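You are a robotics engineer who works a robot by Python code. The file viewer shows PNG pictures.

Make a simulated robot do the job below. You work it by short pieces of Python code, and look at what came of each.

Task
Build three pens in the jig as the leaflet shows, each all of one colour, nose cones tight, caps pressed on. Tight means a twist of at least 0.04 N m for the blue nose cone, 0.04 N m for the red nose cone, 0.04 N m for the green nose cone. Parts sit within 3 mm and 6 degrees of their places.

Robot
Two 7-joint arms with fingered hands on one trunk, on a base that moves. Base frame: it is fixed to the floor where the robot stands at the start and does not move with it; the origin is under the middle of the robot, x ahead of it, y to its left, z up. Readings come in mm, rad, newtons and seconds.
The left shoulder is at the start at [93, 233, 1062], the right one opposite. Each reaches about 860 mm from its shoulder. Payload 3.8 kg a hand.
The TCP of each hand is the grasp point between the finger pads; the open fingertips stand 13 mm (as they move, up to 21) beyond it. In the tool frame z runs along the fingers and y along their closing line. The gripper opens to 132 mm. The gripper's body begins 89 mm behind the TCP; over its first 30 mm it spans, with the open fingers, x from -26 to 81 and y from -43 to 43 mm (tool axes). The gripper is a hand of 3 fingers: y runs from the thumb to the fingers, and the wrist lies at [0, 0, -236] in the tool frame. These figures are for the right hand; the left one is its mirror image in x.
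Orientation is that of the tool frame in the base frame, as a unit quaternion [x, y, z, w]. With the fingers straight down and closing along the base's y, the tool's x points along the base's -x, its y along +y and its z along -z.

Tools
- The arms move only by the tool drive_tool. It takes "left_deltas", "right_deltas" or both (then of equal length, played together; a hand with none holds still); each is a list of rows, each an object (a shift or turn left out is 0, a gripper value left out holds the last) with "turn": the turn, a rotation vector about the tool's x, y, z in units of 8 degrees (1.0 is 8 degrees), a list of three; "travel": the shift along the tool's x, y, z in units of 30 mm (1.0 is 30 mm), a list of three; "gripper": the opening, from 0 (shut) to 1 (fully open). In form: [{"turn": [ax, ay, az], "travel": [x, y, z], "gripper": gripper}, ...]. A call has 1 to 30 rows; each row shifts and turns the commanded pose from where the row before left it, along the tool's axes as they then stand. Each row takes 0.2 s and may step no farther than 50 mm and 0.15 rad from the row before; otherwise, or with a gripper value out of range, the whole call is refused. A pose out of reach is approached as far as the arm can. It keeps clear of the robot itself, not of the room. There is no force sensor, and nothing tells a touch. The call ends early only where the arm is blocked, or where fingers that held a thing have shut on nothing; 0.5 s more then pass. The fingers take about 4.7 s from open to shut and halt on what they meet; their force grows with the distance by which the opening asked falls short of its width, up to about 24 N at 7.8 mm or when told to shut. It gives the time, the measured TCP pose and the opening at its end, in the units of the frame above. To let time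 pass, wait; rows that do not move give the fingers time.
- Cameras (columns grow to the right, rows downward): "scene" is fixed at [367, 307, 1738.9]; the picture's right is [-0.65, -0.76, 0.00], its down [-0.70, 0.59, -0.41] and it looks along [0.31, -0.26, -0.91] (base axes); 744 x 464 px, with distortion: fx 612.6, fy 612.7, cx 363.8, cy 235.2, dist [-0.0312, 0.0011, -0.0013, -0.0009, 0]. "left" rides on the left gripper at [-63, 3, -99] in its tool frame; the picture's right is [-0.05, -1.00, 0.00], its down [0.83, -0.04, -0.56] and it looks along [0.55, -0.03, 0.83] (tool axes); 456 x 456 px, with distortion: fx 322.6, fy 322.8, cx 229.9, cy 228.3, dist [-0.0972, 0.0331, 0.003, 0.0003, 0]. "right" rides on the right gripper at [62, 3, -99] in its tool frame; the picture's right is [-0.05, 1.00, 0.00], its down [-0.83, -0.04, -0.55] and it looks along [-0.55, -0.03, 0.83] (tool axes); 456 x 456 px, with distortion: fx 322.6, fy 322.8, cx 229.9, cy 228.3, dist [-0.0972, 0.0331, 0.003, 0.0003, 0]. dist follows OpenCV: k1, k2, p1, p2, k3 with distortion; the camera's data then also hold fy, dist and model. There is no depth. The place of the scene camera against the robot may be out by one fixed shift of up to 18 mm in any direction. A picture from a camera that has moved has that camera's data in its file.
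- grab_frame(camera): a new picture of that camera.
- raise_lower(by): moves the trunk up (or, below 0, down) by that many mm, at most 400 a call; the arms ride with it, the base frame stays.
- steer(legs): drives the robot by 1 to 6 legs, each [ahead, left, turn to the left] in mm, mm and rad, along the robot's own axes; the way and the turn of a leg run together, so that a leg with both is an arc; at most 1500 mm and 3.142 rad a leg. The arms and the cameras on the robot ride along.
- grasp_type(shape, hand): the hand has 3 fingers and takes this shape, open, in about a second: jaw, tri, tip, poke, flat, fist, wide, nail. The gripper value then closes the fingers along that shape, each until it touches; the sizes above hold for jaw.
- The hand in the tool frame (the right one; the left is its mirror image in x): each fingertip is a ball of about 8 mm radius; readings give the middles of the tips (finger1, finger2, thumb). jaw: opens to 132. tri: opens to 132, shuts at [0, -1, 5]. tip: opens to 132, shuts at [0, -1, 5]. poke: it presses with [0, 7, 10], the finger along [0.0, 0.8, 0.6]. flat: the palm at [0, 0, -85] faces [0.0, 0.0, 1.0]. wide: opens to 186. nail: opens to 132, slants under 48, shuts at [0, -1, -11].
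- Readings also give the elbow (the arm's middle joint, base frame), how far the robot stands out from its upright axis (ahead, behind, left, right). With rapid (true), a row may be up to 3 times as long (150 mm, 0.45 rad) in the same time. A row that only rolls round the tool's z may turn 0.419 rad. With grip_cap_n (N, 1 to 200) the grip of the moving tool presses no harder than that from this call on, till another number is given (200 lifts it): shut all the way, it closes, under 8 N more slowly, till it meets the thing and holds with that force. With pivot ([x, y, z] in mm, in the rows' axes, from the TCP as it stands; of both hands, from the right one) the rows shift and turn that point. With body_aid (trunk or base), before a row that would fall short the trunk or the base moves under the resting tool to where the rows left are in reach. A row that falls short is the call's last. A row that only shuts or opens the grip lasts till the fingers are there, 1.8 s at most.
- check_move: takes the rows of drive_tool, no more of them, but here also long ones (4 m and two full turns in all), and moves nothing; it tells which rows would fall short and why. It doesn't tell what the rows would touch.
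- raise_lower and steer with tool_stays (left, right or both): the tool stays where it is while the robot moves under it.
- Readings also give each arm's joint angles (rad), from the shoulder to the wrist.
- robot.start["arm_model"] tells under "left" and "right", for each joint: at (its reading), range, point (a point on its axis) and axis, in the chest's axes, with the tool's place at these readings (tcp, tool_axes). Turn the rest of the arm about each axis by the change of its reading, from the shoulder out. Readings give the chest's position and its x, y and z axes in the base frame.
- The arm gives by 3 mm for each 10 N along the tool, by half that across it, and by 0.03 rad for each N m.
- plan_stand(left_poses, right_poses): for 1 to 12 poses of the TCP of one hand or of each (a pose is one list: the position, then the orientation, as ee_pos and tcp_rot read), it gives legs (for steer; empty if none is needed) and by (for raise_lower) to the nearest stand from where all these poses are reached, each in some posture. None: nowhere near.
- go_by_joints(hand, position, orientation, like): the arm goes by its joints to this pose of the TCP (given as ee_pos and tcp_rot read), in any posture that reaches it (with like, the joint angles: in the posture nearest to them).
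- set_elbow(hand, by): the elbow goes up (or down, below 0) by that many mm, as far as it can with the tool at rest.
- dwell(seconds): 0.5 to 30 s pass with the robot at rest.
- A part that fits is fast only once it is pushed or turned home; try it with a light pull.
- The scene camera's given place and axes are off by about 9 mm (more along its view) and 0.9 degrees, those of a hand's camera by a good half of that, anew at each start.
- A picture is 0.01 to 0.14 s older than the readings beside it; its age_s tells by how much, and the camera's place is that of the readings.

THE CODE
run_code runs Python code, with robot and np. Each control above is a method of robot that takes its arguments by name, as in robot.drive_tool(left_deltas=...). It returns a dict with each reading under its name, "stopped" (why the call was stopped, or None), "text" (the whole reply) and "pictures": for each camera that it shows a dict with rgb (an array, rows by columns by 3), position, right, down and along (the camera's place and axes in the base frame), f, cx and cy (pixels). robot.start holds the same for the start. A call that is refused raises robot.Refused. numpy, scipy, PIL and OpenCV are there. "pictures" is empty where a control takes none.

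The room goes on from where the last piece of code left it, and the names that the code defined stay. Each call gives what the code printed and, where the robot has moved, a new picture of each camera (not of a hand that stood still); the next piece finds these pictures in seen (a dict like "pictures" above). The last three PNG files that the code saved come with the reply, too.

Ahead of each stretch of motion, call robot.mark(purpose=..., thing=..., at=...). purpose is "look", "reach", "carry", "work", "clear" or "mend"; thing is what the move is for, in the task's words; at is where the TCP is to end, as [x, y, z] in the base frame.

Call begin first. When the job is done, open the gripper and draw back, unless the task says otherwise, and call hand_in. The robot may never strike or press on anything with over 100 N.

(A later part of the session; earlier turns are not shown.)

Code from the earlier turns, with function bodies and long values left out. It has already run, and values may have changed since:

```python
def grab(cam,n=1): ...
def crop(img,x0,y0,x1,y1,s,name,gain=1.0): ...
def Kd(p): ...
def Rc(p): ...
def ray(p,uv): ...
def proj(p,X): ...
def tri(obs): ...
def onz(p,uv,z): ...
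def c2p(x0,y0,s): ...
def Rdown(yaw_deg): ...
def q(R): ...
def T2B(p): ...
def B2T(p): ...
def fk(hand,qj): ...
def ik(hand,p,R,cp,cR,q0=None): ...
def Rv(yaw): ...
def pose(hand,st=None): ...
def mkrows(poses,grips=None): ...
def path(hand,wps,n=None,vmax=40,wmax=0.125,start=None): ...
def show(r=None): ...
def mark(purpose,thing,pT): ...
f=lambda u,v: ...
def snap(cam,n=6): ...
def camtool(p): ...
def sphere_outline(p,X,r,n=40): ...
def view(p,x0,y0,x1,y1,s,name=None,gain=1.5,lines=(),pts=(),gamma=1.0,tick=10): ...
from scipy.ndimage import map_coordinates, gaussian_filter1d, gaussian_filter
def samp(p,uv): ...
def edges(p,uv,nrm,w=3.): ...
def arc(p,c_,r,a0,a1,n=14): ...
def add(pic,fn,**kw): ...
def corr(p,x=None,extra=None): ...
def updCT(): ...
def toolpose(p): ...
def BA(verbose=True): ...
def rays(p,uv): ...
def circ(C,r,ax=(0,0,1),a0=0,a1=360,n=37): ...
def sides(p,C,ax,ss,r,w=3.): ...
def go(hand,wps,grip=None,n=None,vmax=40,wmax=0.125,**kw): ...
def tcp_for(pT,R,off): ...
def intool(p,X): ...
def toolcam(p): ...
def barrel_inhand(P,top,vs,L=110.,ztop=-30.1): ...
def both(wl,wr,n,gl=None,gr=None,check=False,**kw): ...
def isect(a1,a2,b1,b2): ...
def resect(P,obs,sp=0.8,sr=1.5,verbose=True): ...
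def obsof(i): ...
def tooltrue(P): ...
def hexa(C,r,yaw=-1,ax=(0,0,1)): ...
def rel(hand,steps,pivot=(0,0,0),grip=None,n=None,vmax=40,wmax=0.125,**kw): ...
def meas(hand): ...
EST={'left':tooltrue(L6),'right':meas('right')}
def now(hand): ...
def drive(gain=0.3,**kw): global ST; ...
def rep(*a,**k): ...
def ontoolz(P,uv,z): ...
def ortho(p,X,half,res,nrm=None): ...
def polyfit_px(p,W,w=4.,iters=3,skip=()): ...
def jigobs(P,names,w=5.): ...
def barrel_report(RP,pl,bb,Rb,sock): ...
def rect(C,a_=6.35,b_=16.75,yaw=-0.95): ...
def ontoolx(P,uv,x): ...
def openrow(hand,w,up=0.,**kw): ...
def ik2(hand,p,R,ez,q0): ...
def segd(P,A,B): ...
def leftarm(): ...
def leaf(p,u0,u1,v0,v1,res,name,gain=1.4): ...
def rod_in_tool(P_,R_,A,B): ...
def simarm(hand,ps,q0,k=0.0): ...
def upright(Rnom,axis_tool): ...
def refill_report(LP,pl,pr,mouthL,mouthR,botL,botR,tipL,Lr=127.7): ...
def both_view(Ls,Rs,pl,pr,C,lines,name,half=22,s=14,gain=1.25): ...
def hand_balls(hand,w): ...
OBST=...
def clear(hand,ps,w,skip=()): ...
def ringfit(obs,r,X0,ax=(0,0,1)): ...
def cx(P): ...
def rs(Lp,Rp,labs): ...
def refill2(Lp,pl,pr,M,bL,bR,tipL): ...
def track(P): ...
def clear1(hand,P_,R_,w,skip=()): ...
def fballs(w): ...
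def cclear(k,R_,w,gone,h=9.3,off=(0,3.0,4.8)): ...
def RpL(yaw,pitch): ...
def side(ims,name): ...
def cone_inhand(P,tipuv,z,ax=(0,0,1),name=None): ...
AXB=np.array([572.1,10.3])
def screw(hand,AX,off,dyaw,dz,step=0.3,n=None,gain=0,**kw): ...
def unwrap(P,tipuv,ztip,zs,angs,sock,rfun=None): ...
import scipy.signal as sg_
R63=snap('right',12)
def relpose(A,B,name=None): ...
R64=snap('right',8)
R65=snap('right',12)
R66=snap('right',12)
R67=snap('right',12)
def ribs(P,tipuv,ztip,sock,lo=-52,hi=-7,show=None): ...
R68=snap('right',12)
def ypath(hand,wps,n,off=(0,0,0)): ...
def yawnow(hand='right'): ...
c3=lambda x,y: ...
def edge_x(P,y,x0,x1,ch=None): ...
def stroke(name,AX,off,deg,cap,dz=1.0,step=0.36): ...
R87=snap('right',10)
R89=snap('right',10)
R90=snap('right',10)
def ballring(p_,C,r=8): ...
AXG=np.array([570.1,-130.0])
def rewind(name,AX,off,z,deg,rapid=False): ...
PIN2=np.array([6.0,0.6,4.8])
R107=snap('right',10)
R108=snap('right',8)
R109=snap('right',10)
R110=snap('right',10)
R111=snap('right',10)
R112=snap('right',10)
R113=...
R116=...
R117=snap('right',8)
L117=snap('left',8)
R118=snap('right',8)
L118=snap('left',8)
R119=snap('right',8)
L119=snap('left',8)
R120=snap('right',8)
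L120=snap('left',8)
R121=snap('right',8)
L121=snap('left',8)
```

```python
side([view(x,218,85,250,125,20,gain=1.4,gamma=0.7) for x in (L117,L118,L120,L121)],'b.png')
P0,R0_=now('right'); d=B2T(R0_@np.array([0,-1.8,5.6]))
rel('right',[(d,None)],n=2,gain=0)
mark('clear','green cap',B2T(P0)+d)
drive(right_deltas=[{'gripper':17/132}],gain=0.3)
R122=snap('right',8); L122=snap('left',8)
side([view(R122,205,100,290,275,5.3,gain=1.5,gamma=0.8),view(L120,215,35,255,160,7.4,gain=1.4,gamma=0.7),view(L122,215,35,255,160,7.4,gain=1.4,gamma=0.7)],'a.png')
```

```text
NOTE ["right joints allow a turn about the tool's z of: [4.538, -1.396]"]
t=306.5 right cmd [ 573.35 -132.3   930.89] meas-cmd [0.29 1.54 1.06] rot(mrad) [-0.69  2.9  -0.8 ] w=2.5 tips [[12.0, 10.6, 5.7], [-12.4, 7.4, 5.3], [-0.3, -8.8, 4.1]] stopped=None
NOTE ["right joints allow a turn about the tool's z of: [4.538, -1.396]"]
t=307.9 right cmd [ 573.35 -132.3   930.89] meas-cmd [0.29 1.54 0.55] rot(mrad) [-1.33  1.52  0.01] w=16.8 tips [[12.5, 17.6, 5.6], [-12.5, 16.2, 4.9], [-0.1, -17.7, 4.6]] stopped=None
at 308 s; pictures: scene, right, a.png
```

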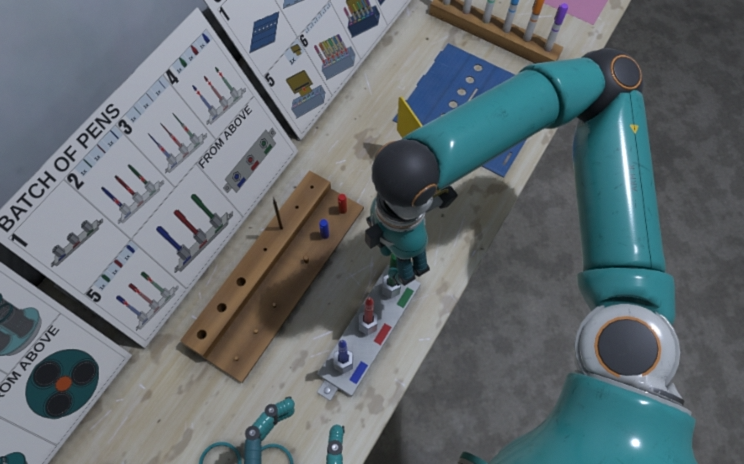

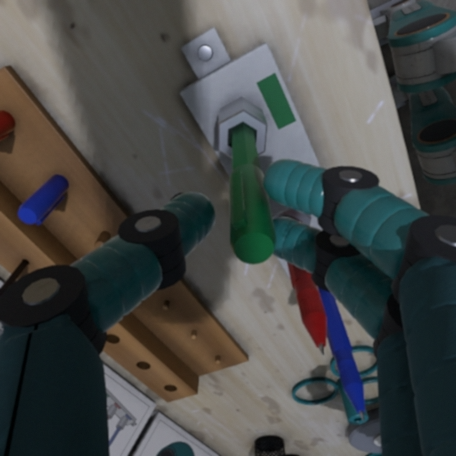

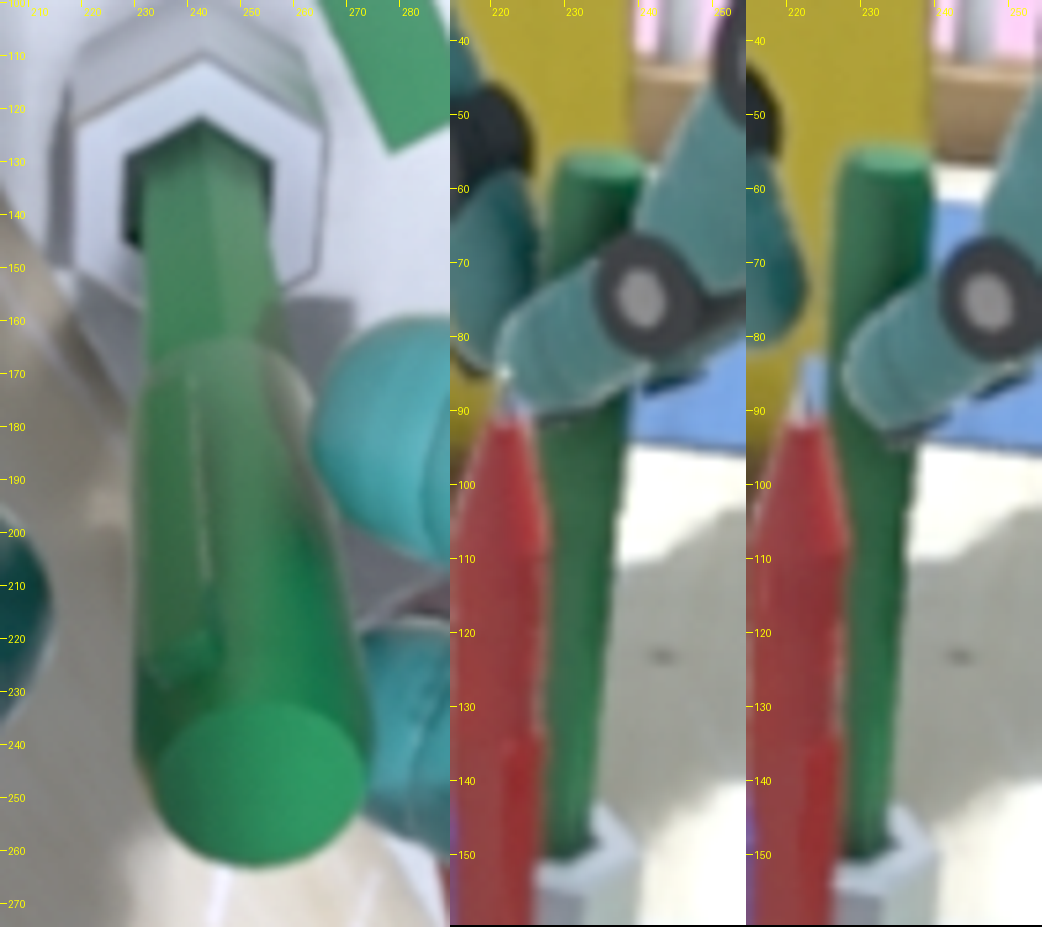

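```python
import os; print(os.getcwd())
side([view(x,218,85,250,125,13,gain=1.4,gamma=0.7) for x in (L117,L118,L121,L122)],'e.png')
def clipaz(P,topuv,clipuv,ztop=948.):
    p_=corr(P); a=onz(p_,topuv,ztop); best=None
    for dz in np.arange(2,5.5,0.05):
        d=B2T(onz(p_,clipuv,ztop-dz)-a); e=abs(np.hypot(*d[:2])-8.0)
        if best is None or e<best[0]: best=(e,dz,np.degrees(np.arctan2(d[1],d[0])))
    print('top',B2T(a),'dz',round(best[1],2),'clip azimuth',round(best[2],1))
clipaz(R113,c3(728,565),c3(705,509),855.3); clipaz(R116,(249.5,227.8),(238.7,205.6),995.8); clipaz(R122,(252.7,247.6),(238,223.7))
view(R122,220,200,280,270,14,'f.png',gain=1.9,gamma=0.8)
```

```text
/workdir/runs/start0
top [ 710.93 -100.9   855.3 ] dz 2.3 clip azimuth 88.7
top [ 570.32 -130.32  995.8 ] dz 2.6 clip azimuth -89.6
top [ 571.46 -128.93  948.  ] dz 3.25 clip azimuth -85.0
at 308 s; pictures: e.png, f.png
```

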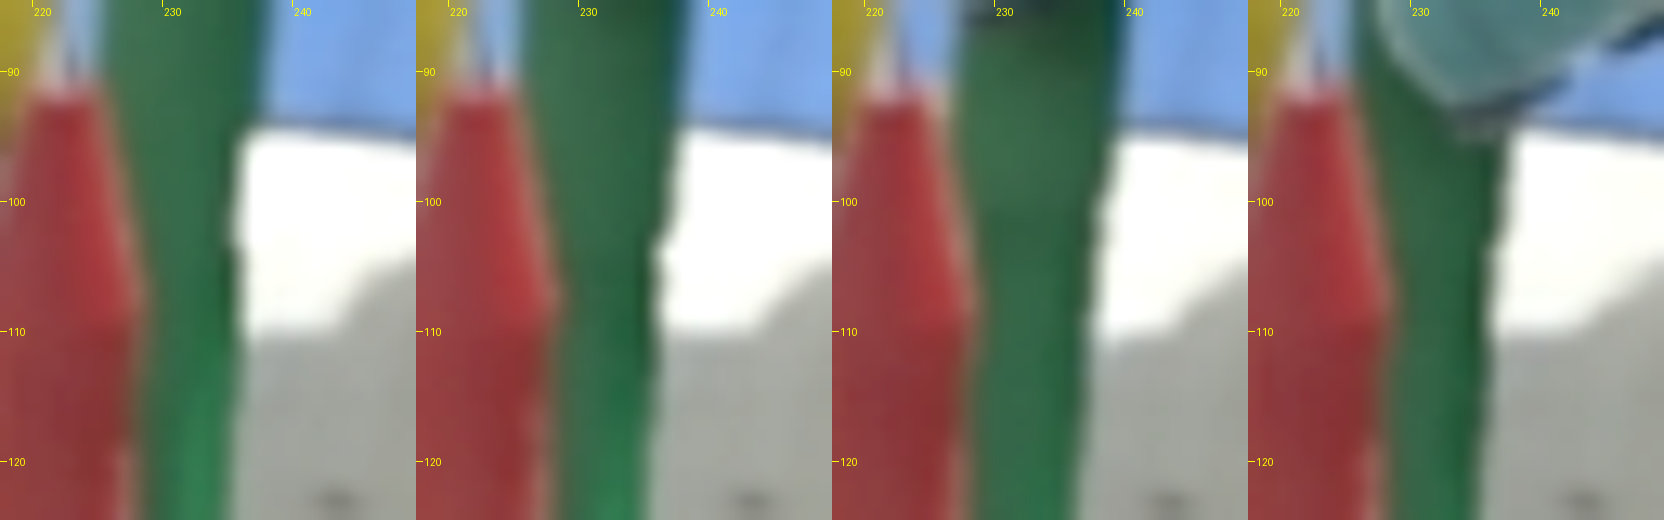

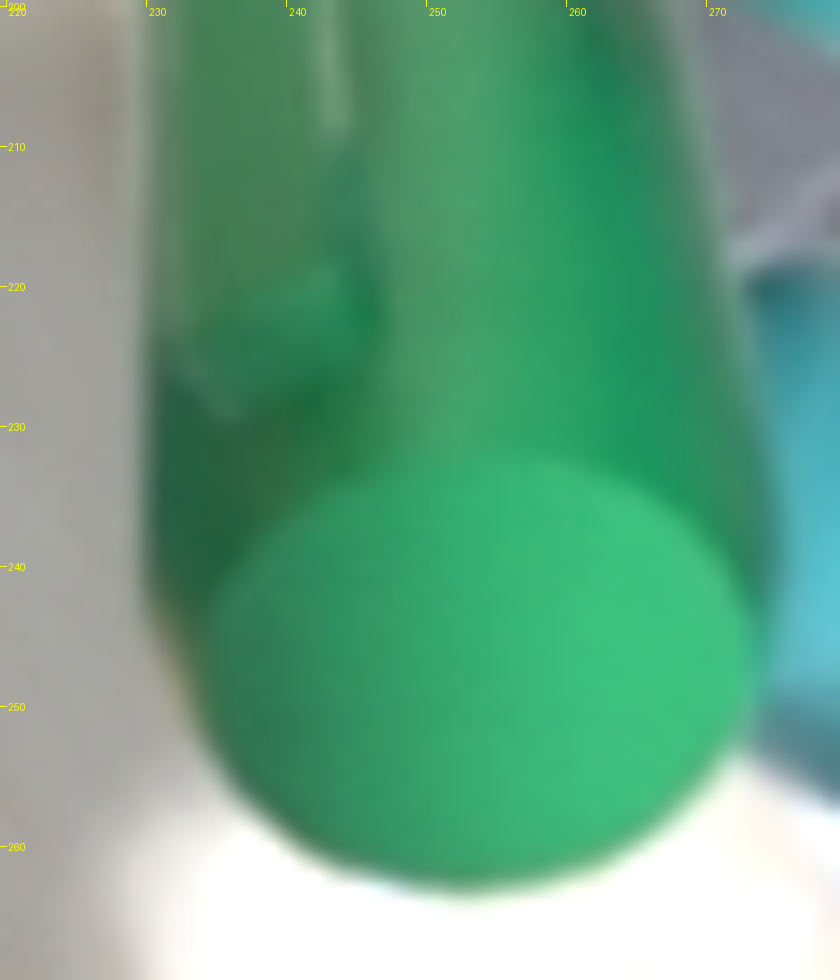

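```python
OBST['penG']=(570.1,-130,949,9)
c0=B2T(now('right')[0]+now('right')[1]@PIN2); y0=yawnow(); AXR=np.array([571.0,-60.2])
ps=ypath('right',[(0,None,y0),(0.27,[c0[0],c0[1],962],y0-3),(0.72,[*AXR,957],24),(1,[*AXR,922.0],20)],13,PIN2)
print(clear('right',ps[1:-1],17))
mark('reach','red nose cone',B2T(ps[-1][0]))
drive(right_deltas=mkrows(ps))
R123=snap('right',10); pc=toolcam(R123)
pr=resect(R123,jigobs(R123,['labG','labR','sockG','sockR'])); Pt,Rt=tooltrue(R123); print(B2T(Pt),B2T(EST['right'][0]))
side([view(R123,205,150,285,265,8,gain=1.6,gamma=0.7,pts=[proj(pc,np.array([6,0.3,-11.1]))])],'a.png')
```

```text
max step 21.6 max turn 0.125
{'K': 151, 'penR': 3, 'penG': 1, 'penB': 19, 'capR': 142, 'capB': 129, 'hub': 245, 'peg1': 165, 'peg2': 180, 'peg3': 205, 'lefthand': 99}
NOTE ["right joints allow a turn about the tool's z of: [3.491, -2.443]"]
t=311.0 right cmd [576.84 -58.71 926.8 ] meas-cmd [-0.48 -0.39 -0.39] rot(mrad) [-0.29  6.86  1.74] w=16.8 tips [[12.5, 17.6, 5.6], [-11.6, 17.7, 4.9], [-0.1, -17.7, 4.6]] stopped=None
  labG [-3.82 -1.56] 0.21;  labR [-3.05 -1.4 ] 0.12;  sockG [-5.14 -0.32] 0.29;  sockR [-3.24  0.58] 0.38;
resect [-0.53  1.71 -2.21  1.16 -0.51  0.55] rms 0.4
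[576.21 -58.05 924.79] [576.7  -58.83 926.68]
at 311 s; pictures: scene, right, a.png
```

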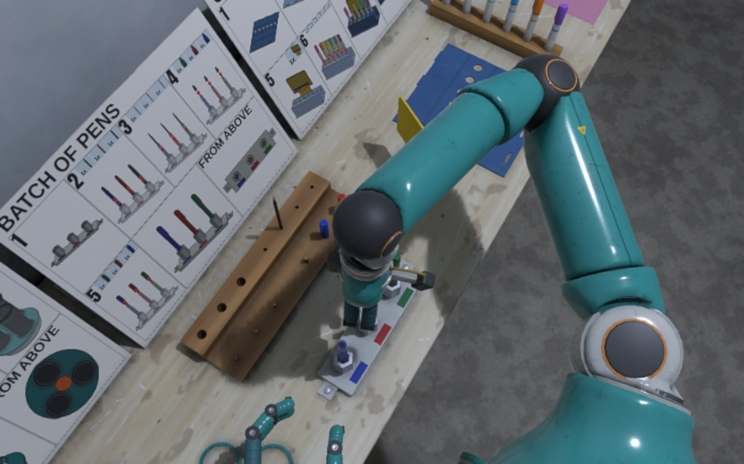

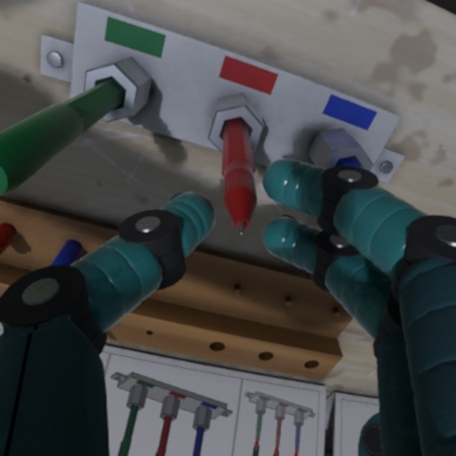

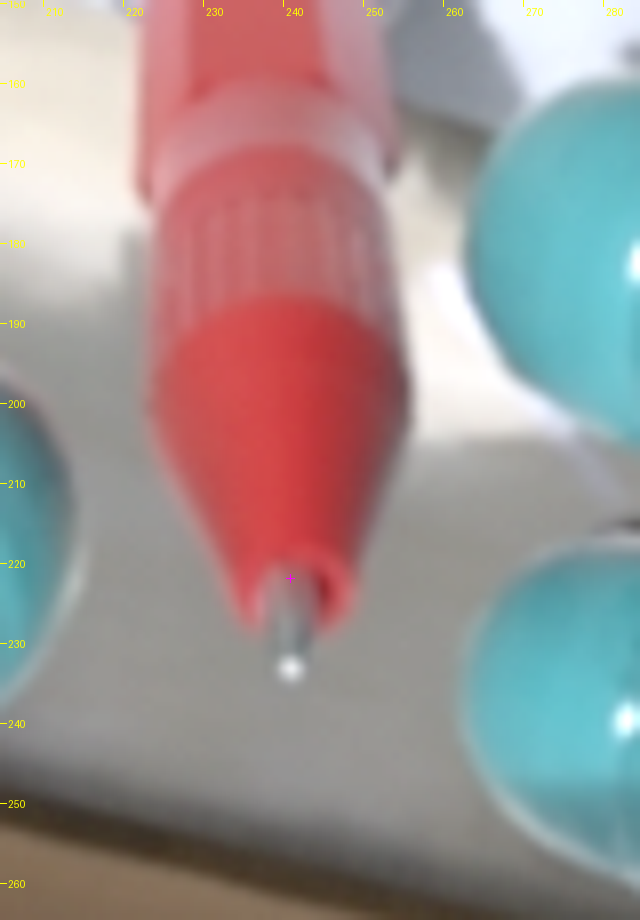

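```python
mark('look','red nose cone',B2T(now('right')[0])-np.array([0,0,6.5]))
drive(right_deltas=[{'gripper':0.0}],grip_cap_n=12,gain=0); R124=snap('right',10); L124=snap('left',8)
rel('right',[((0,0,-6.5),None)],n=3,gain=0); R125=snap('right',10); L125=snap('left',8)
relpose(R123,R124); relpose(R124,R125)
side([view(x,205,150,285,265,7,gain=1.6,gamma=0.7) for x in (R123,R124,R125)],'a.png')
```

```text
NOTE ["right joints allow a turn about the tool's z of: [3.491, -2.443]"]
t=312.5 right cmd [576.7  -58.83 926.68] meas-cmd [-0.83  0.45 -0.09] rot(mrad) [0.32 4.54 2.07] w=0.4 tips [[11.8, 12.2, 6.5], [-12.0, 2.2, 3.0], [0.9, -7.2, 4.0]] stopped=None
NOTE ["right joints allow a turn about the tool's z of: [3.491, -2.443]"]
t=313.6 right cmd [576.7  -58.83 920.18] meas-cmd [-0.04 -0.71  2.68] rot(mrad) [0.45 2.25 2.55] w=1.1 tips [[12.7, 10.4, 6.0], [-11.7, 1.3, 1.7], [0.9, -7.2, 4.0]] stopped=None
n 199 floor 0 med 0.26 tool shift [ 0.42 -0.5   0.08] rot mrad [ 0.24  0.65 -0.3 ] sd [0.08 0.22 0.1  1.17 0.5  0.39]
n 173 floor 0 med 0.39 tool shift [-0.14  0.16  3.1 ] rot mrad [ 0.47 -1.55  0.42] sd [0.13 0.29 0.15 1.63 0.89 0.53]
at 314 s; pictures: scene, right, a.png
```

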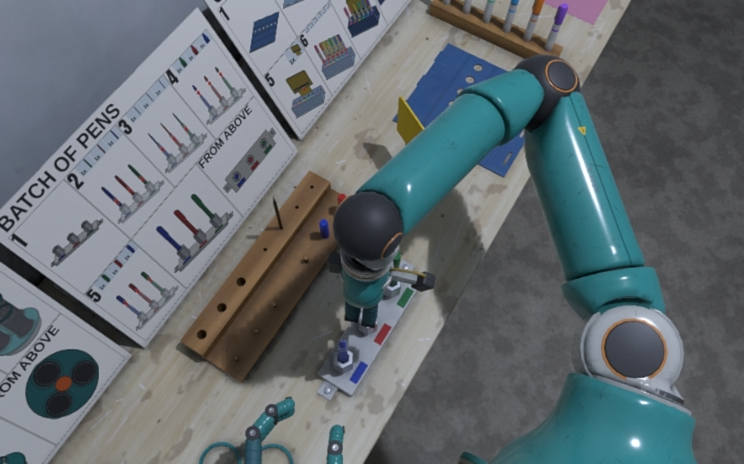

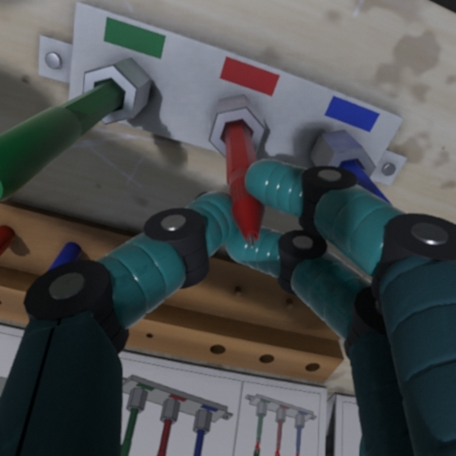

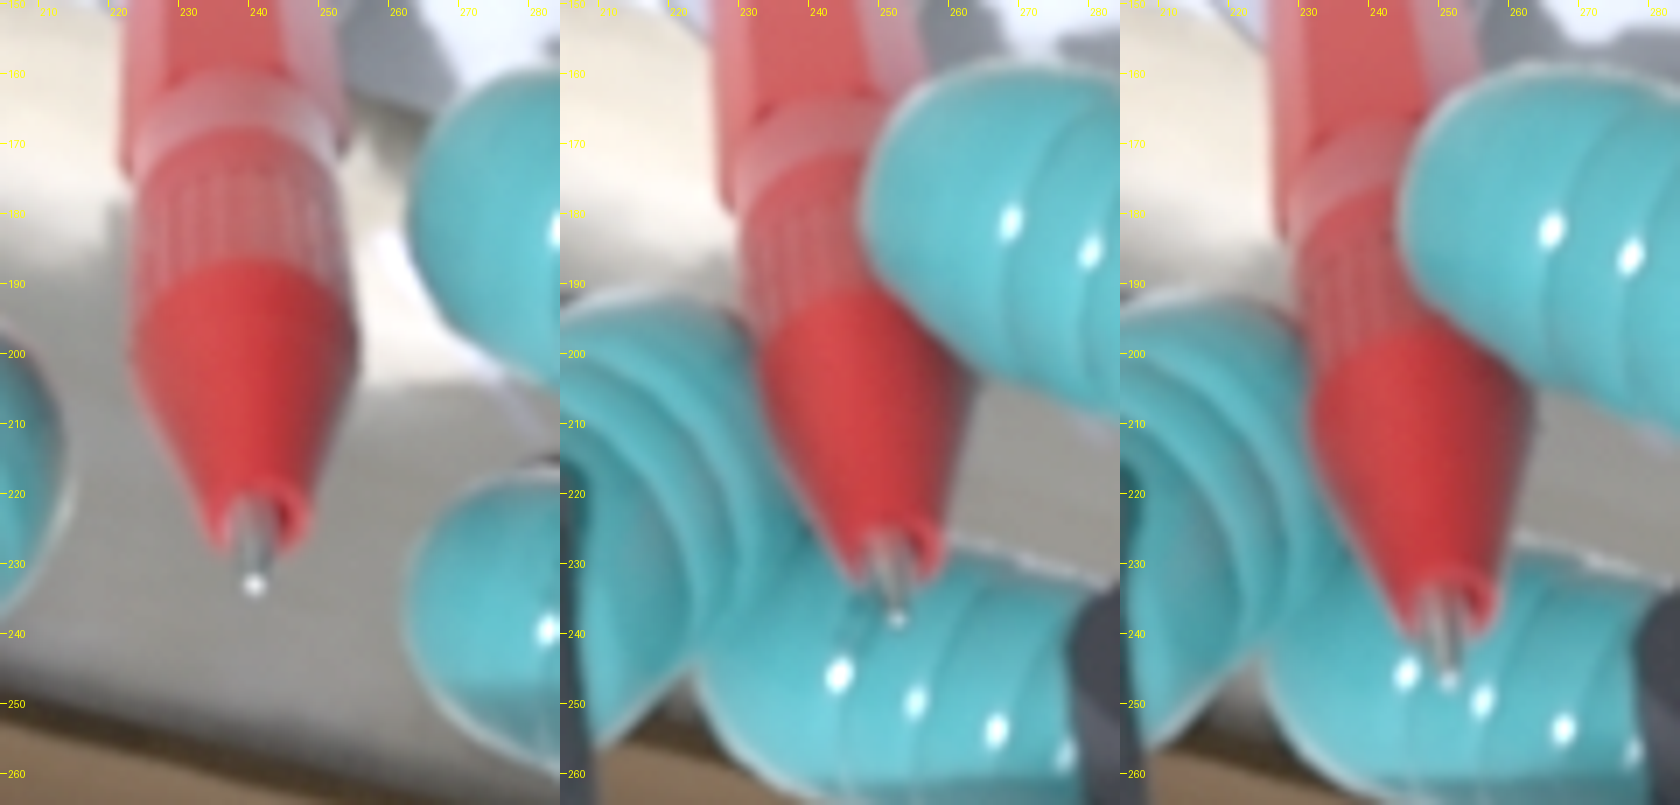

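```python
mark('work','red nose cone',tcp_for([*AXR,921.3],Rv(-25),PIN2))
drive(right_deltas=[{'gripper':15/132}],gain=0); R126=snap('right',10); relpose(R125,R126)
drive(right_deltas=[{'travel':[-0.4/30,0.5/30,-6.0/30]}],gain=0); R127=snap('right',10); pc=toolcam(R127); relpose(R123,R127)
side([view(x,205,150,285,265,7,gain=1.6,gamma=0.7,pts=[proj(pc,np.array([6.5,-0.3,-12.5]))]) for x in (R123,R126,R127)],'a.png')
```

```text
NOTE ["right joints allow a turn about the tool's z of: [3.491, -2.443]"]
t=314.8 right cmd [576.7  -58.83 920.18] meas-cmd [-0.55 -0.16  0.65] rot(mrad) [-0.96  2.64  3.25] w=17.1 tips [[11.9, 15.9, 4.6], [-11.9, 14.6, 4.1], [-0.3, -16.4, 3.8]] stopped=None
n 204 floor 0 med 0.32 tool shift [-0.28  0.69  3.01] rot mrad [ 0.89  1.45 -0.48] sd [0.09 0.25 0.12 1.52 0.67 0.37]
NOTE ["right joints allow a turn about the tool's z of: [3.491, -2.443]"]
t=315.4 right cmd [576.92 -58.22 926.18] meas-cmd [0.61 0.54 0.16] rot(mrad) [0.16 3.74 3.15] w=17.1 tips [[11.9, 15.9, 4.6], [-12.0, 15.0, 4.9], [-0.3, -16.4, 3.8]] stopped=None
n 212 floor 0 med 0.32 tool shift [-1.41  0.11  0.91] rot mrad [-1.28 -0.45 -0.75] sd [0.1  0.19 0.16 1.05 0.56 0.36]
at 315 s; pictures: scene, right, a.png
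```

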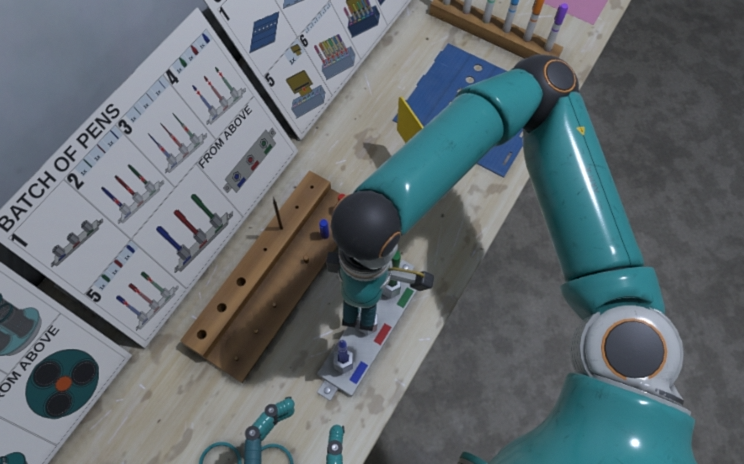

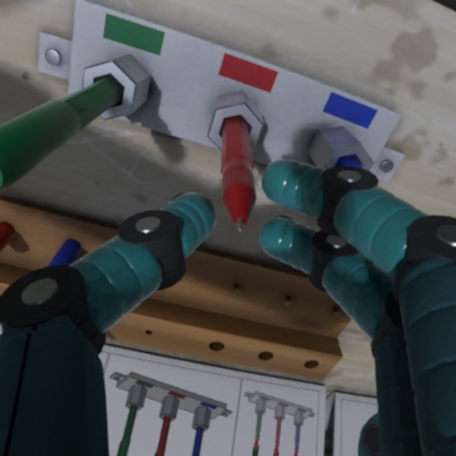

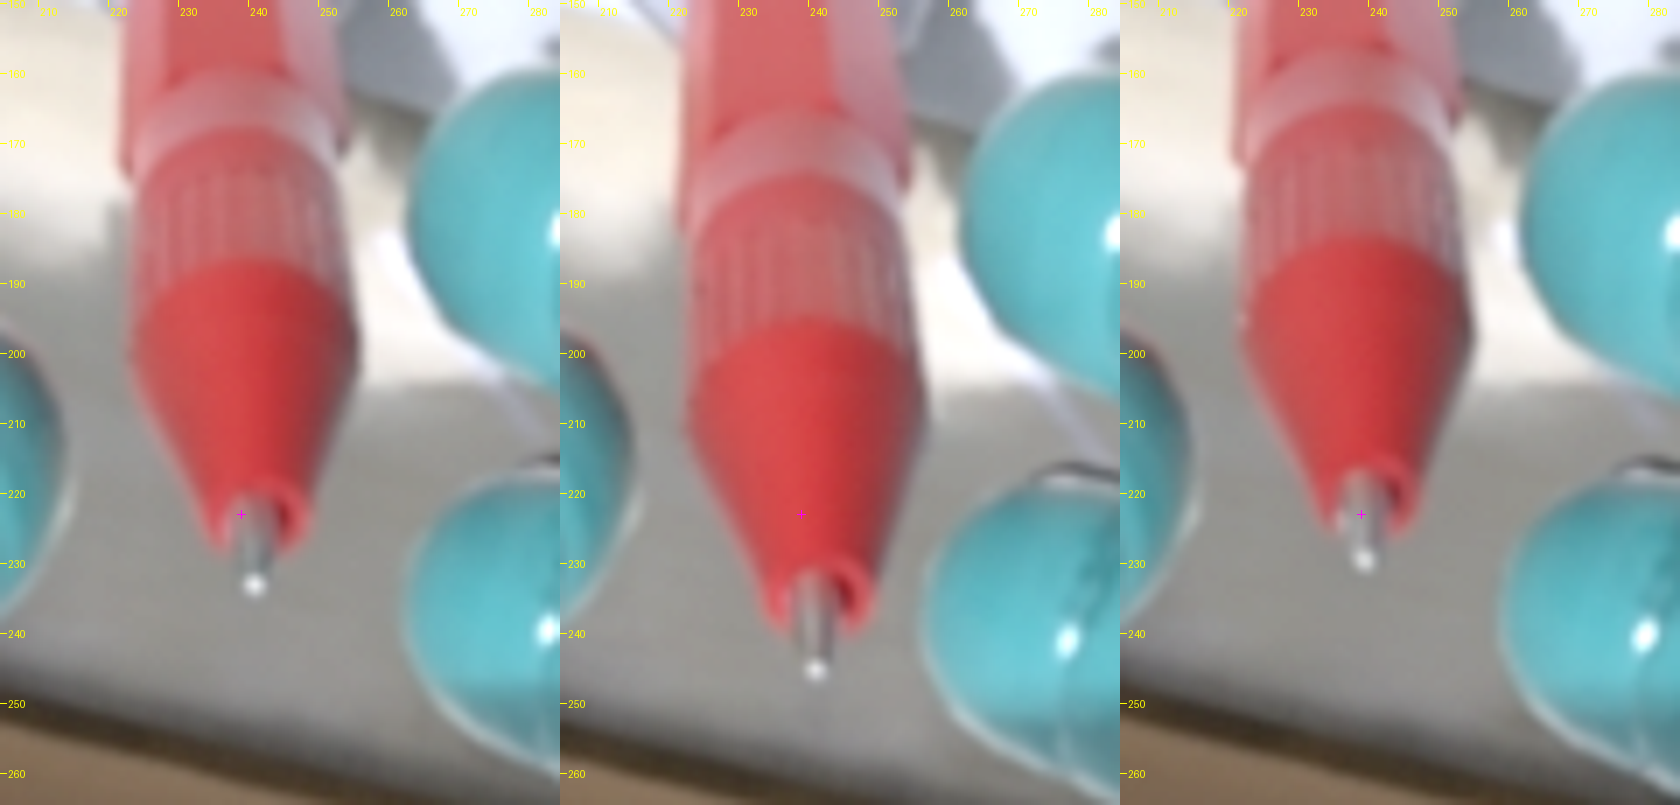

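```python
drive(right_deltas=[{'travel':[0.8/30,0,0]},{'gripper':0.0}],grip_cap_n=20,gain=0); Q=[snap('right',8)]
P0,R0_=now('right'); AXn=B2T(P0+R0_@PIN2)[:2]
for i in range(2):
    screw('right',AXn,PIN2,11,(0.,0.),n=2); Q.append(snap('right',8))
side([view(x,212,150,272,245,9,gain=1.6,gamma=0.75) for x in Q],'a.png')
```

```text
NOTE ["right joints allow a turn about the tool's z of: [3.491, -2.443]"]
t=317.3 right cmd [576.16 -58.5  926.19] meas-cmd [-0.34  0.24 -0.54] rot(mrad) [-1.18  5.31  2.7 ] w=3.1 tips [[12.4, 11.3, 6.1], [-11.8, -0.9, 0.8], [0.4, -7.8, 3.3]] stopped=None
yaw 20.0 -> 9.0 pivot from [570.31 -59.99 921.4 ] rows 2
NOTE ["right joints allow a turn about the tool's z of: [3.316, -2.618]"]
t=318.2 right cmd [576.33 -59.64 926.2 ] meas-cmd [ 0.49  0.25 -0.16] rot(mrad) [-1.26 -2.82  0.15] w=1.7 tips [[12.5, 11.5, 5.1], [-12.4, 1.4, 2.7], [-0.1, -9.1, 4.2]] stopped=None
yaw 9.0 -> -2.0 pivot from [570.31 -59.99 921.4 ] rows 2
NOTE ["right joints allow a turn about the tool's z of: [3.142, -2.793]"]
t=319.1 right cmd [576.29 -60.79 926.2 ] meas-cmd [ 0.38  0.91 -0.38] rot(mrad) [ 1.98 -2.43 -3.39] w=1.0 tips [[12.9, 10.5, 6.1], [-12.1, 0.2, 1.7], [0.7, -8.5, 3.1]] stopped=None
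at 319 s; pictures: scene, right, a.png
```

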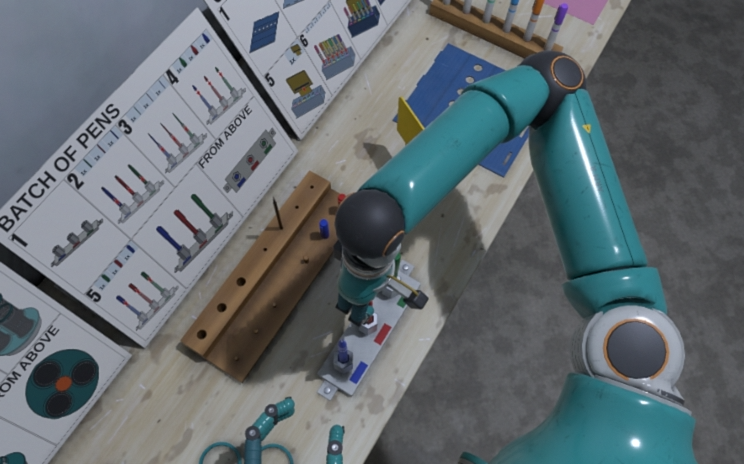

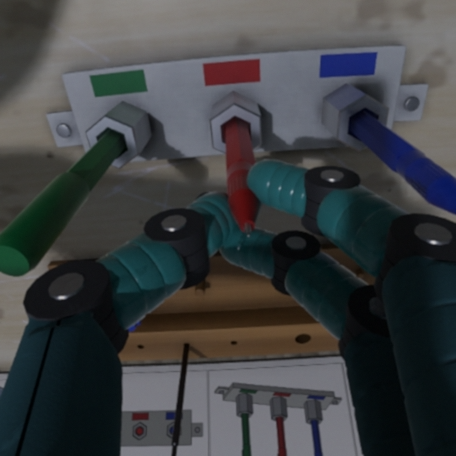

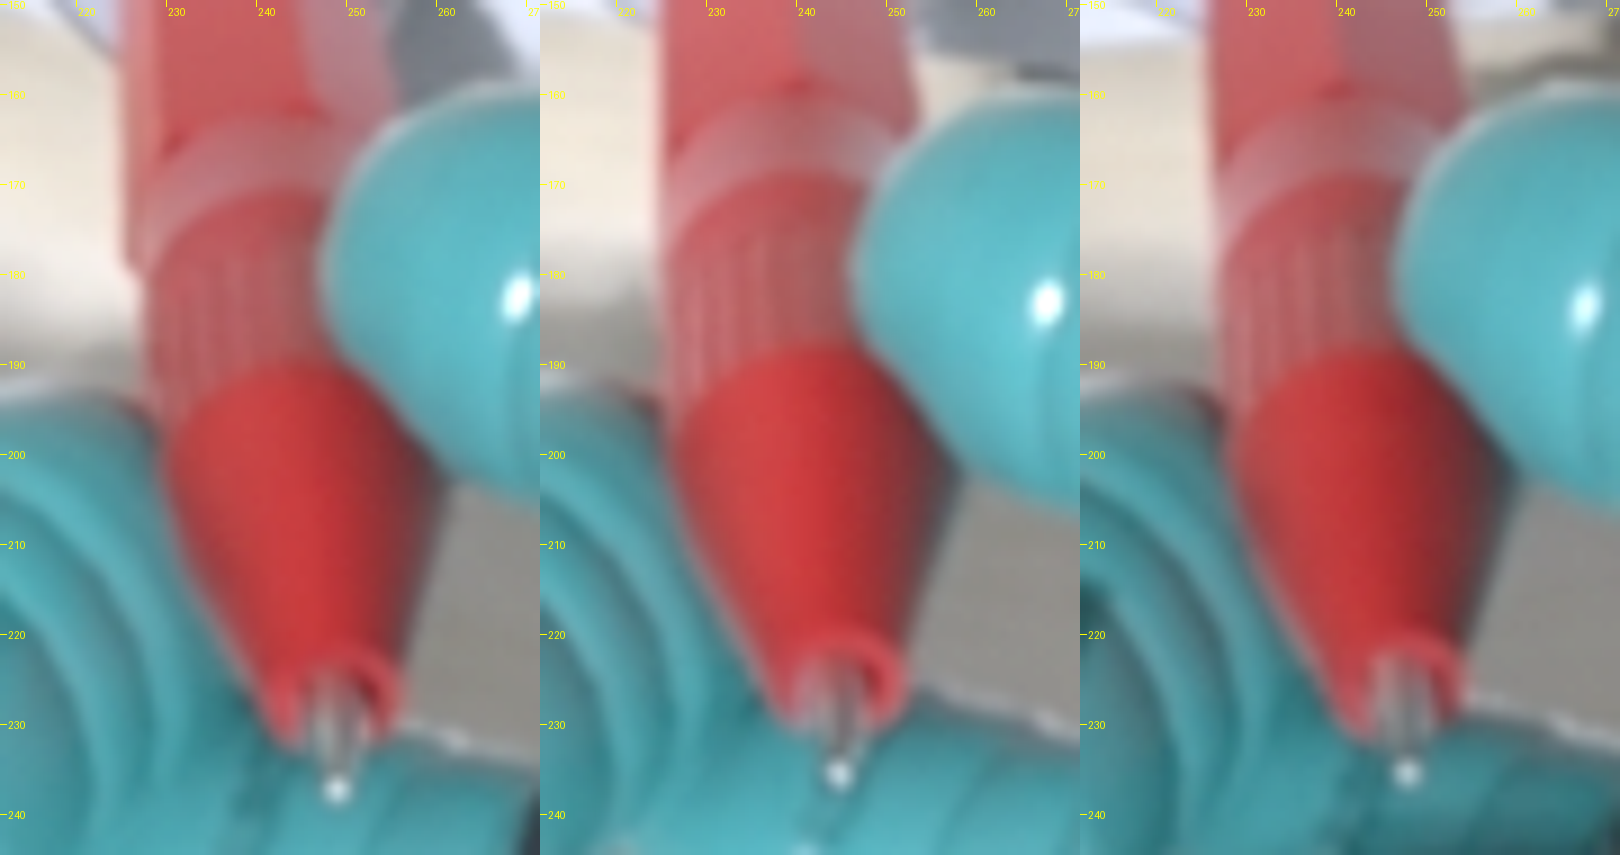

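```python
def ribs2(P,tipuv,sock,lo=5,hi=50,ztip=937.9):
    p=corr(P,None,P.get('extra')); Tp=onz(p,tipuv,ztip); S=T2B([*sock,822.]); ax=(Tp-S)/np.linalg.norm(Tp-S)
    o1=sides(p,Tp,ax,np.array([916,918,920,922])-ztip,6.0,2.5); o2=sides(p,Tp,ax,np.array([903,905,907])-ztip,5.7,2.5); lat=o1[4]
    sgn=np.sign(lat@p['right']); k=1 if sgn>0 else 2
    d1=np.median(o1[k])+sgn*5.9; d2=np.median(o2[k])+sgn*5.6
    C=Tp+lat*d1; dv=p['position']-C; dv-=ax*(dv@ax); e1=dv/np.linalg.norm(dv); e2=np.cross(ax,e1); angs=np.arange(-70,70.1,0.5); a=np.radians(angs)
    def U(zs,r):
        X=C+(zs[:,None,None]-ztip)*ax+r*(np.cos(a)[None,:,None]*e1+np.sin(a)[None,:,None]*e2); return samp(p,proj(p,X.reshape(-1,3)).reshape(len(zs),len(a),2))
    c=U(np.arange(916.5,922,0.2),5.9).mean((0,2)); c-=gaussian_filter1d(c,14); w=np.clip(np.sin(np.pi*(angs-lo)/(hi-lo)),0,1)*((angs>lo)&(angs<hi))
    F=(c*w*np.exp(2j*np.pi*angs/15)).sum()/w.sum(); ph=np.degrees(np.angle(F))/24%15
    H=U(np.arange(897,903,0.1),6.4); h=H.mean(2).min(0); h=gaussian_filter1d(h,6)-gaussian_filter1d(h,30); hx=angs[sg_.find_peaks(-h,height=0.8)[0]]; hx=hx[(hx>-32)&(hx<45)]
    az=np.degrees(np.arctan2(*(B2T(e1)[[1,0]])))
    print(f'd {d1:.2f} {d2:.2f} az {az:.1f} rib {ph:.1f} amp {abs(F):.2f} hex {hx} rib-hex {np.round((ph-hx)%15,1)} world hex {np.round((az+hx)%60,1)} world rib {(az+ph)%15:.1f}')
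for P,uv in ((R87,(235.7,223.4)),(R89,(243.7,227.7)),(R90,(244.3,227.2)),(R123,(241.3,223.7)),(R127,(239.8,220.7)),(Q[0],(248.5,227.3)),(Q[1],(244.6,225.3)),(Q[2],(246.8,225.8))): ribs2(P,uv,AXR)
print('green')
for P,uv in ((R107,(238.2,224.3)),(R108,(241.8,225.3)),(R109,(240.5,225.5)),(R110,(241.2,225.5)),(R111,(242.1,225.0)),(R112,(241.3,224.8))): ribs2(P,uv,AXG)
print('blue')
for P,uv in ((R63,(251.3,242.3)),(R64,(240.1,228.2)),(R65,(242.7,226.8)),(R66,(242.1,226.2)),(R67,(240.2,227.8)),(R68,(238.6,225.0))): ribs2(P,uv,AXB)
```

```text
d 0.32 -0.14 az 153.9 rib 6.6 amp 1.59 hex [24.] rib-hex [12.6] world hex [57.9] world rib 10.5
d 0.22 -0.23 az 127.9 rib 10.0 amp 1.36 hex [-11.5  44.5] rib-hex [ 6.5 10.5] world hex [56.4 52.4] world rib 2.9
d 0.11 -0.43 az 119.7 rib 2.2 amp 1.13 hex [-5.5] rib-hex [7.7] world hex [54.2] world rib 1.8
d 0.36 0.13 az -157.9 rib 11.8 amp 1.03 hex [-25.   29.5] rib-hex [ 6.8 12.3] world hex [57.1 51.6] world rib 3.9
d 0.50 -0.34 az -158.6 rib 6.3 amp 0.97 hex [-16.   40.5] rib-hex [ 7.3 10.8] world hex [5.4 1.9] world rib 12.7
d 0.45 -0.42 az -154.4 rib 6.6 amp 0.70 hex [-17.   41.5] rib-hex [ 8.6 10.1] world hex [8.6 7.1] world rib 2.2
d -0.14 -0.65 az -169.0 rib 1.3 amp 1.14 hex [-4.5] rib-hex [5.8] world hex [6.5] world rib 12.3
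d 0.48 0.16 az -176.7 rib 4.6 amp 0.94 hex [-5.] rib-hex [9.6] world hex [58.3] world rib 8.0
green
d -0.20 -0.77 az 88.5 rib 9.1 amp 1.10 hex [-23.5  31. ] rib-hex [2.6 8.1] world hex [ 5.  59.5] world rib 7.6
d -0.01 -0.80 az 90.3 rib 3.1 amp 1.06 hex [-16.5  42. ] rib-hex [4.6 6.1] world hex [13.8 12.3] world rib 3.4
d -0.12 -0.53 az 40.5 rib 5.8 amp 0.95 hex [12.5] rib-hex [8.3] world hex [53.] world rib 1.3
d -0.26 -0.65 az 31.5 rib 7.2 amp 1.44 hex [22.] rib-hex [0.2] world hex [53.5] world rib 8.7
d -0.36 -0.76 az -2.3 rib 12.7 amp 1.01 hex [-2.] rib-hex [14.7] world hex [55.7] world rib 10.5
d 0.18 -0.50 az -9.9 rib 7.0 amp 0.72 hex [7.5] rib-hex [14.5] world hex [57.6] world rib 12.1
blue
d 0.04 -0.70 az 108.7 rib 10.3 amp 1.21 hex [10.5] rib-hex [14.8] world hex [59.2] world rib 14.0
d 0.37 -0.22 az 105.6 rib 2.1 amp 1.04 hex [17.5] rib-hex [14.6] world hex [3.1] world rib 2.7
d -0.24 -0.30 az 106.4 rib 0.0 amp 1.35 hex [15.5] rib-hex [14.5] world hex [1.9] world rib 1.5
d -0.13 -0.34 az 84.6 rib 13.8 amp 1.48 hex [-27.5  29.5] rib-hex [11.3 14.3] world hex [57.1 54.1] world rib 8.4
d -0.10 -0.64 az 60.3 rib 4.5 amp 1.04 hex [-6.5] rib-hex [11.] world hex [53.8] world rib 4.8
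d -0.13 -0.41 az 50.7 rib 13.4 amp 1.44 hex [1.] rib-hex [12.4] world hex [51.7] world rib 4.1
at 319 s; pictures: none, as the robot has not moved
```

```python
screw('right',AXn,PIN2,36,(0.,0.),n=2); Q.append(snap('right',8))
side([view(x,212,150,272,250,9,gain=1.6,gamma=0.75) for x in Q[2:]],'a.png')
```

```text
yaw -2.0 -> -38.0 pivot from [570.31 -59.99 921.4 ] rows 2
NOTE ["right joints allow a turn about the tool's z of: [2.618, -3.491]"]
t=320.0 right cmd [574.67 -64.15 926.2 ] meas-cmd [-1.66 -0.17 -0.01] rot(mrad) [-0.6   1.41 -1.57] w=0.4 tips [[11.4, 9.8, 5.3], [-11.7, -2.2, 2.3], [-0.5, -7.9, 3.5]] stopped=None
at 320 s; pictures: scene, right, a.png
```

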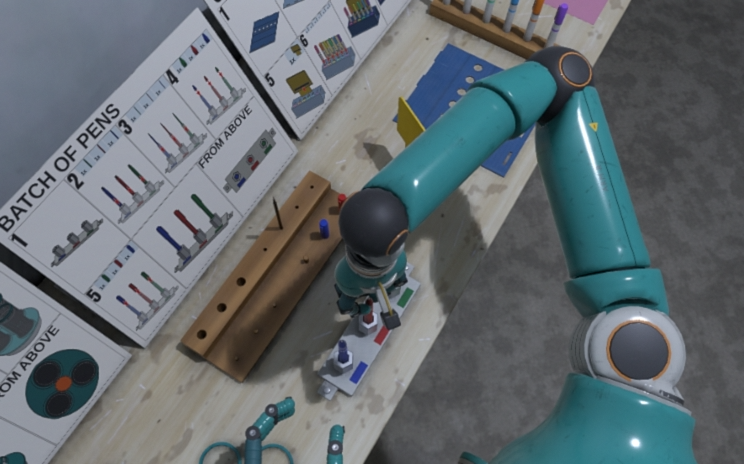

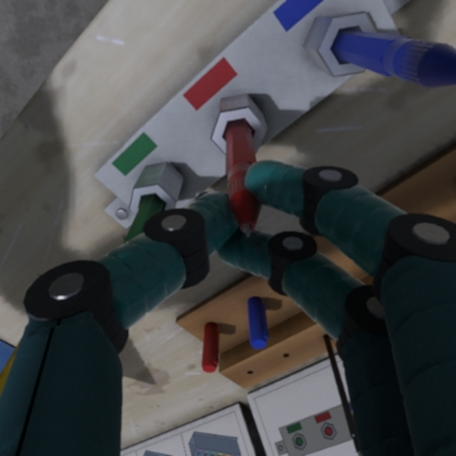

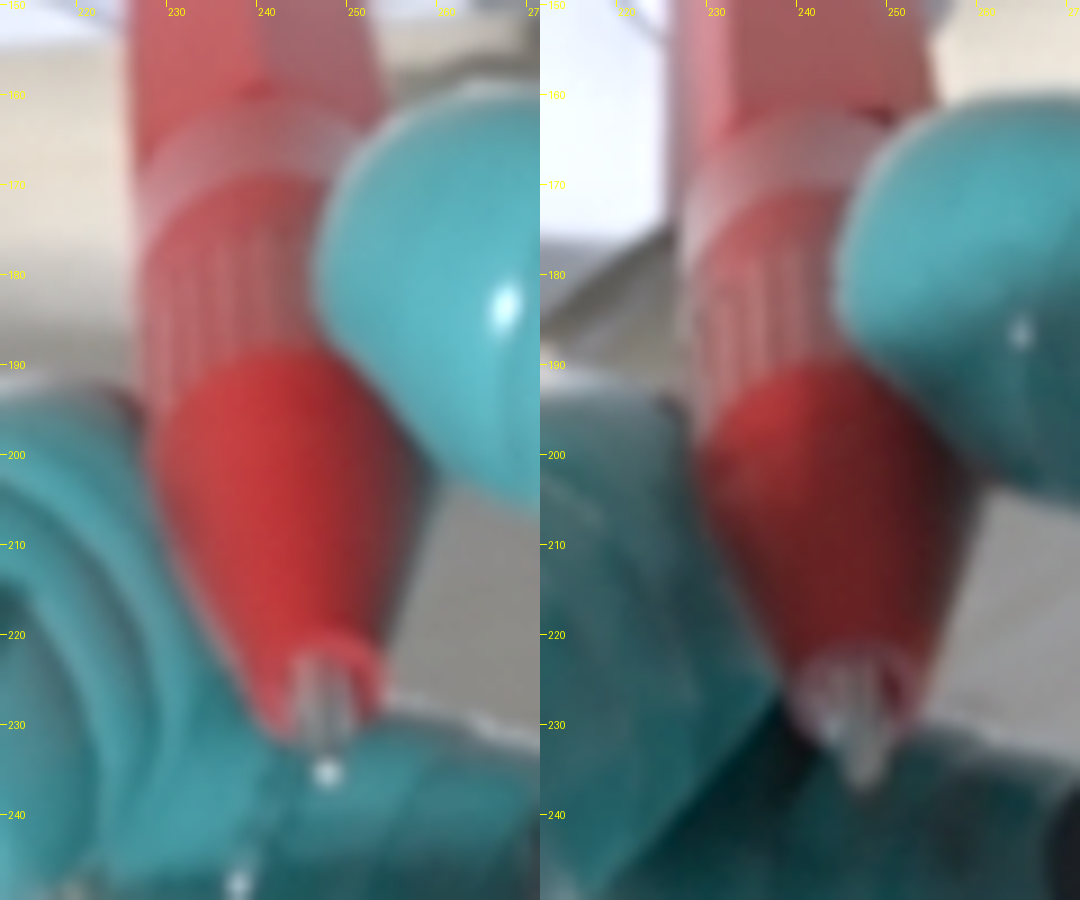

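```python
ribs2(Q[3],(246.6,226.3),AXR)
screw('right',AXn,PIN2,8.5,(0.,0.),n=1); Q.append(snap('right',8))
side([view(x,212,150,272,250,9,gain=1.6,gamma=0.75) for x in Q[3:]],'a.png')
def ribpx(P,x0=219,x1=232):
    e=np.mean([edge_x(P,y,x0,x1) for y in (182,184,186,188)]); xs=np.arange(0,16,0.1)
    v=samp(P,np.stack(np.meshgrid(e+xs,np.arange(181,187.1,1)),-1)).mean(0).mean(1); v=v-gaussian_filter1d(v,18)
    print(round(e,2),xs[sg_.find_peaks(v,prominence=0.4)[0]])
for P in Q: ribpx(P)
```

```text
d 0.15 -0.79 az 144.4 rib 13.8 amp 1.78 hex [-28.5  27. ] rib-hex [12.3  1.8] world hex [55.9 51.4] world rib 8.2
yaw -38.0 -> -46.5 pivot from [570.31 -59.99 921.4 ] rows 1
NOTE ["right joints allow a turn about the tool's z of: [2.443, -3.665]"]
t=320.6 right cmd [574.01 -64.75 926.2 ] meas-cmd [-2.12  1.01 -1.12] rot(mrad) [ 2.64  6.6  -4.8 ] w=0.8 tips [[12.3, 8.0, 5.2], [-12.3, -1.9, 1.7], [-0.3, -8.2, 2.8]] stopped=None
227.35 [ 3.7  6.6 10.6 14.4]
225.6 [ 3.3  6.6 10.5 14.9]
226.9 [ 2.9  6.   9.7 13.9]
227.74 [ 4.3  7.9 12.1]
230.26 [ 1.4  8.5 13.5]
at 321 s; pictures: scene, right, a.png
```

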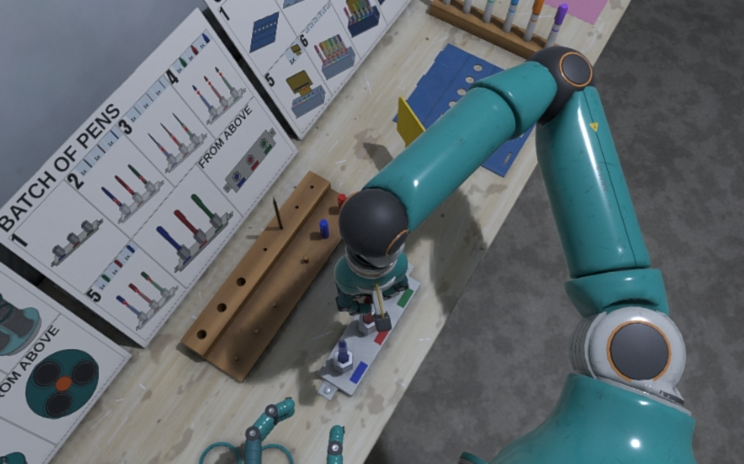

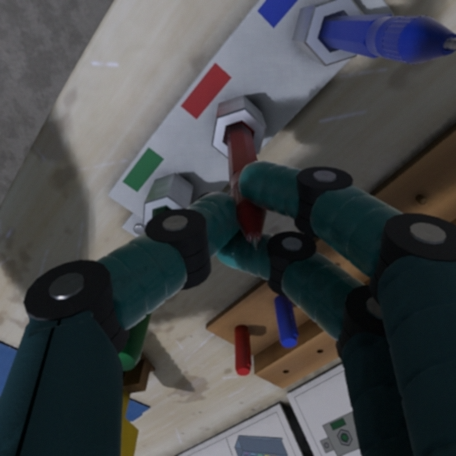

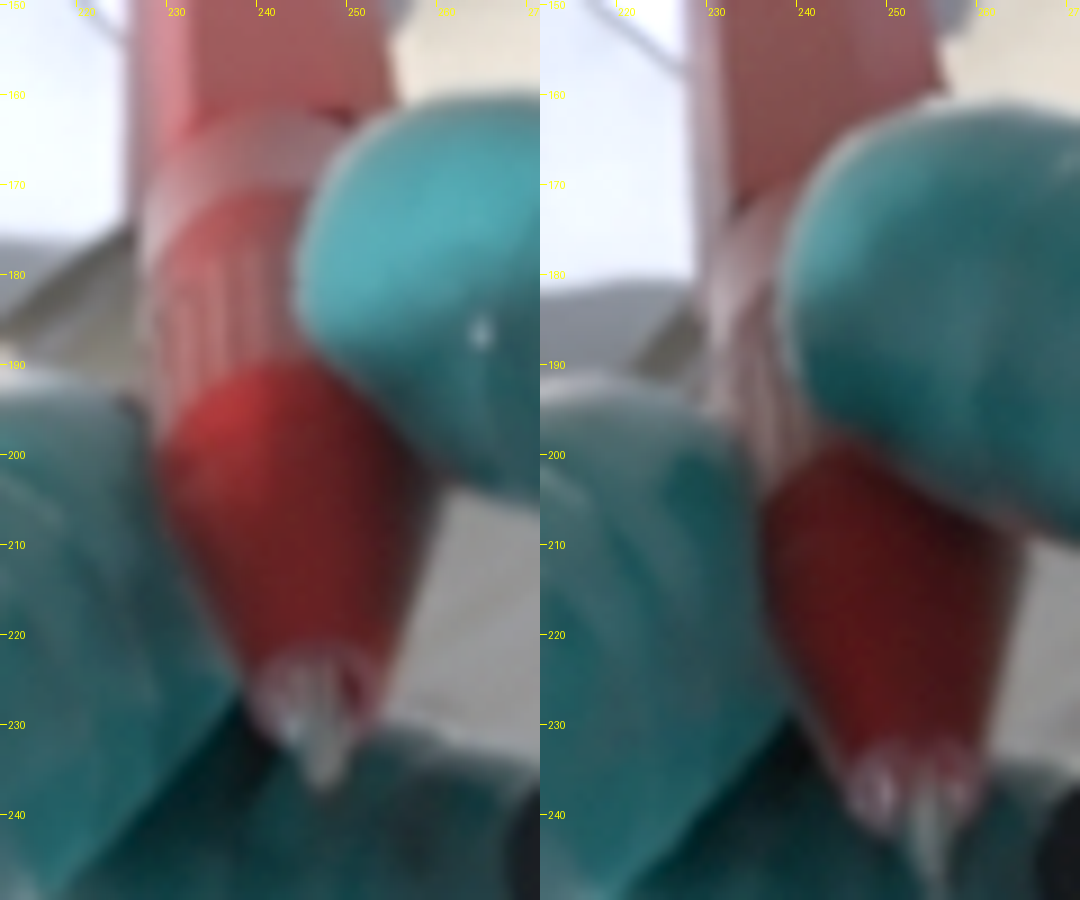

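```python
mark('clear','red nose cone',B2T(now('right')[0]))
drive(right_deltas=[{'gripper':15/132}],gain=0); R128=snap('right',10); relpose(Q[4],R128); pc=toolcam(R128)
side([view(R128,205,150,285,265,8,gain=1.6,gamma=0.7,pts=[proj(pc,np.array([6.5,-0.3,-12.5]))])],'a.png')
```

```text
NOTE ["right joints allow a turn about the tool's z of: [2.443, -3.665]"]
t=321.9 right cmd [574.01 -64.75 926.2 ] meas-cmd [ 0.65  0.59 -0.43] rot(mrad) [ 1.68  2.95 -3.48] w=15.0 tips [[12.4, 16.3, 4.3], [-12.1, 15.1, 5.2], [0.4, -16.2, 3.5]] stopped=None
n 232 floor 29 med 0.33 tool shift [-1.96  1.01 -0.25] rot mrad [-1.37 -1.98  3.37] sd [0.11 0.12 0.15 0.31 0.36 0.4 ]
at 322 s; pictures: scene, right, a.png
```

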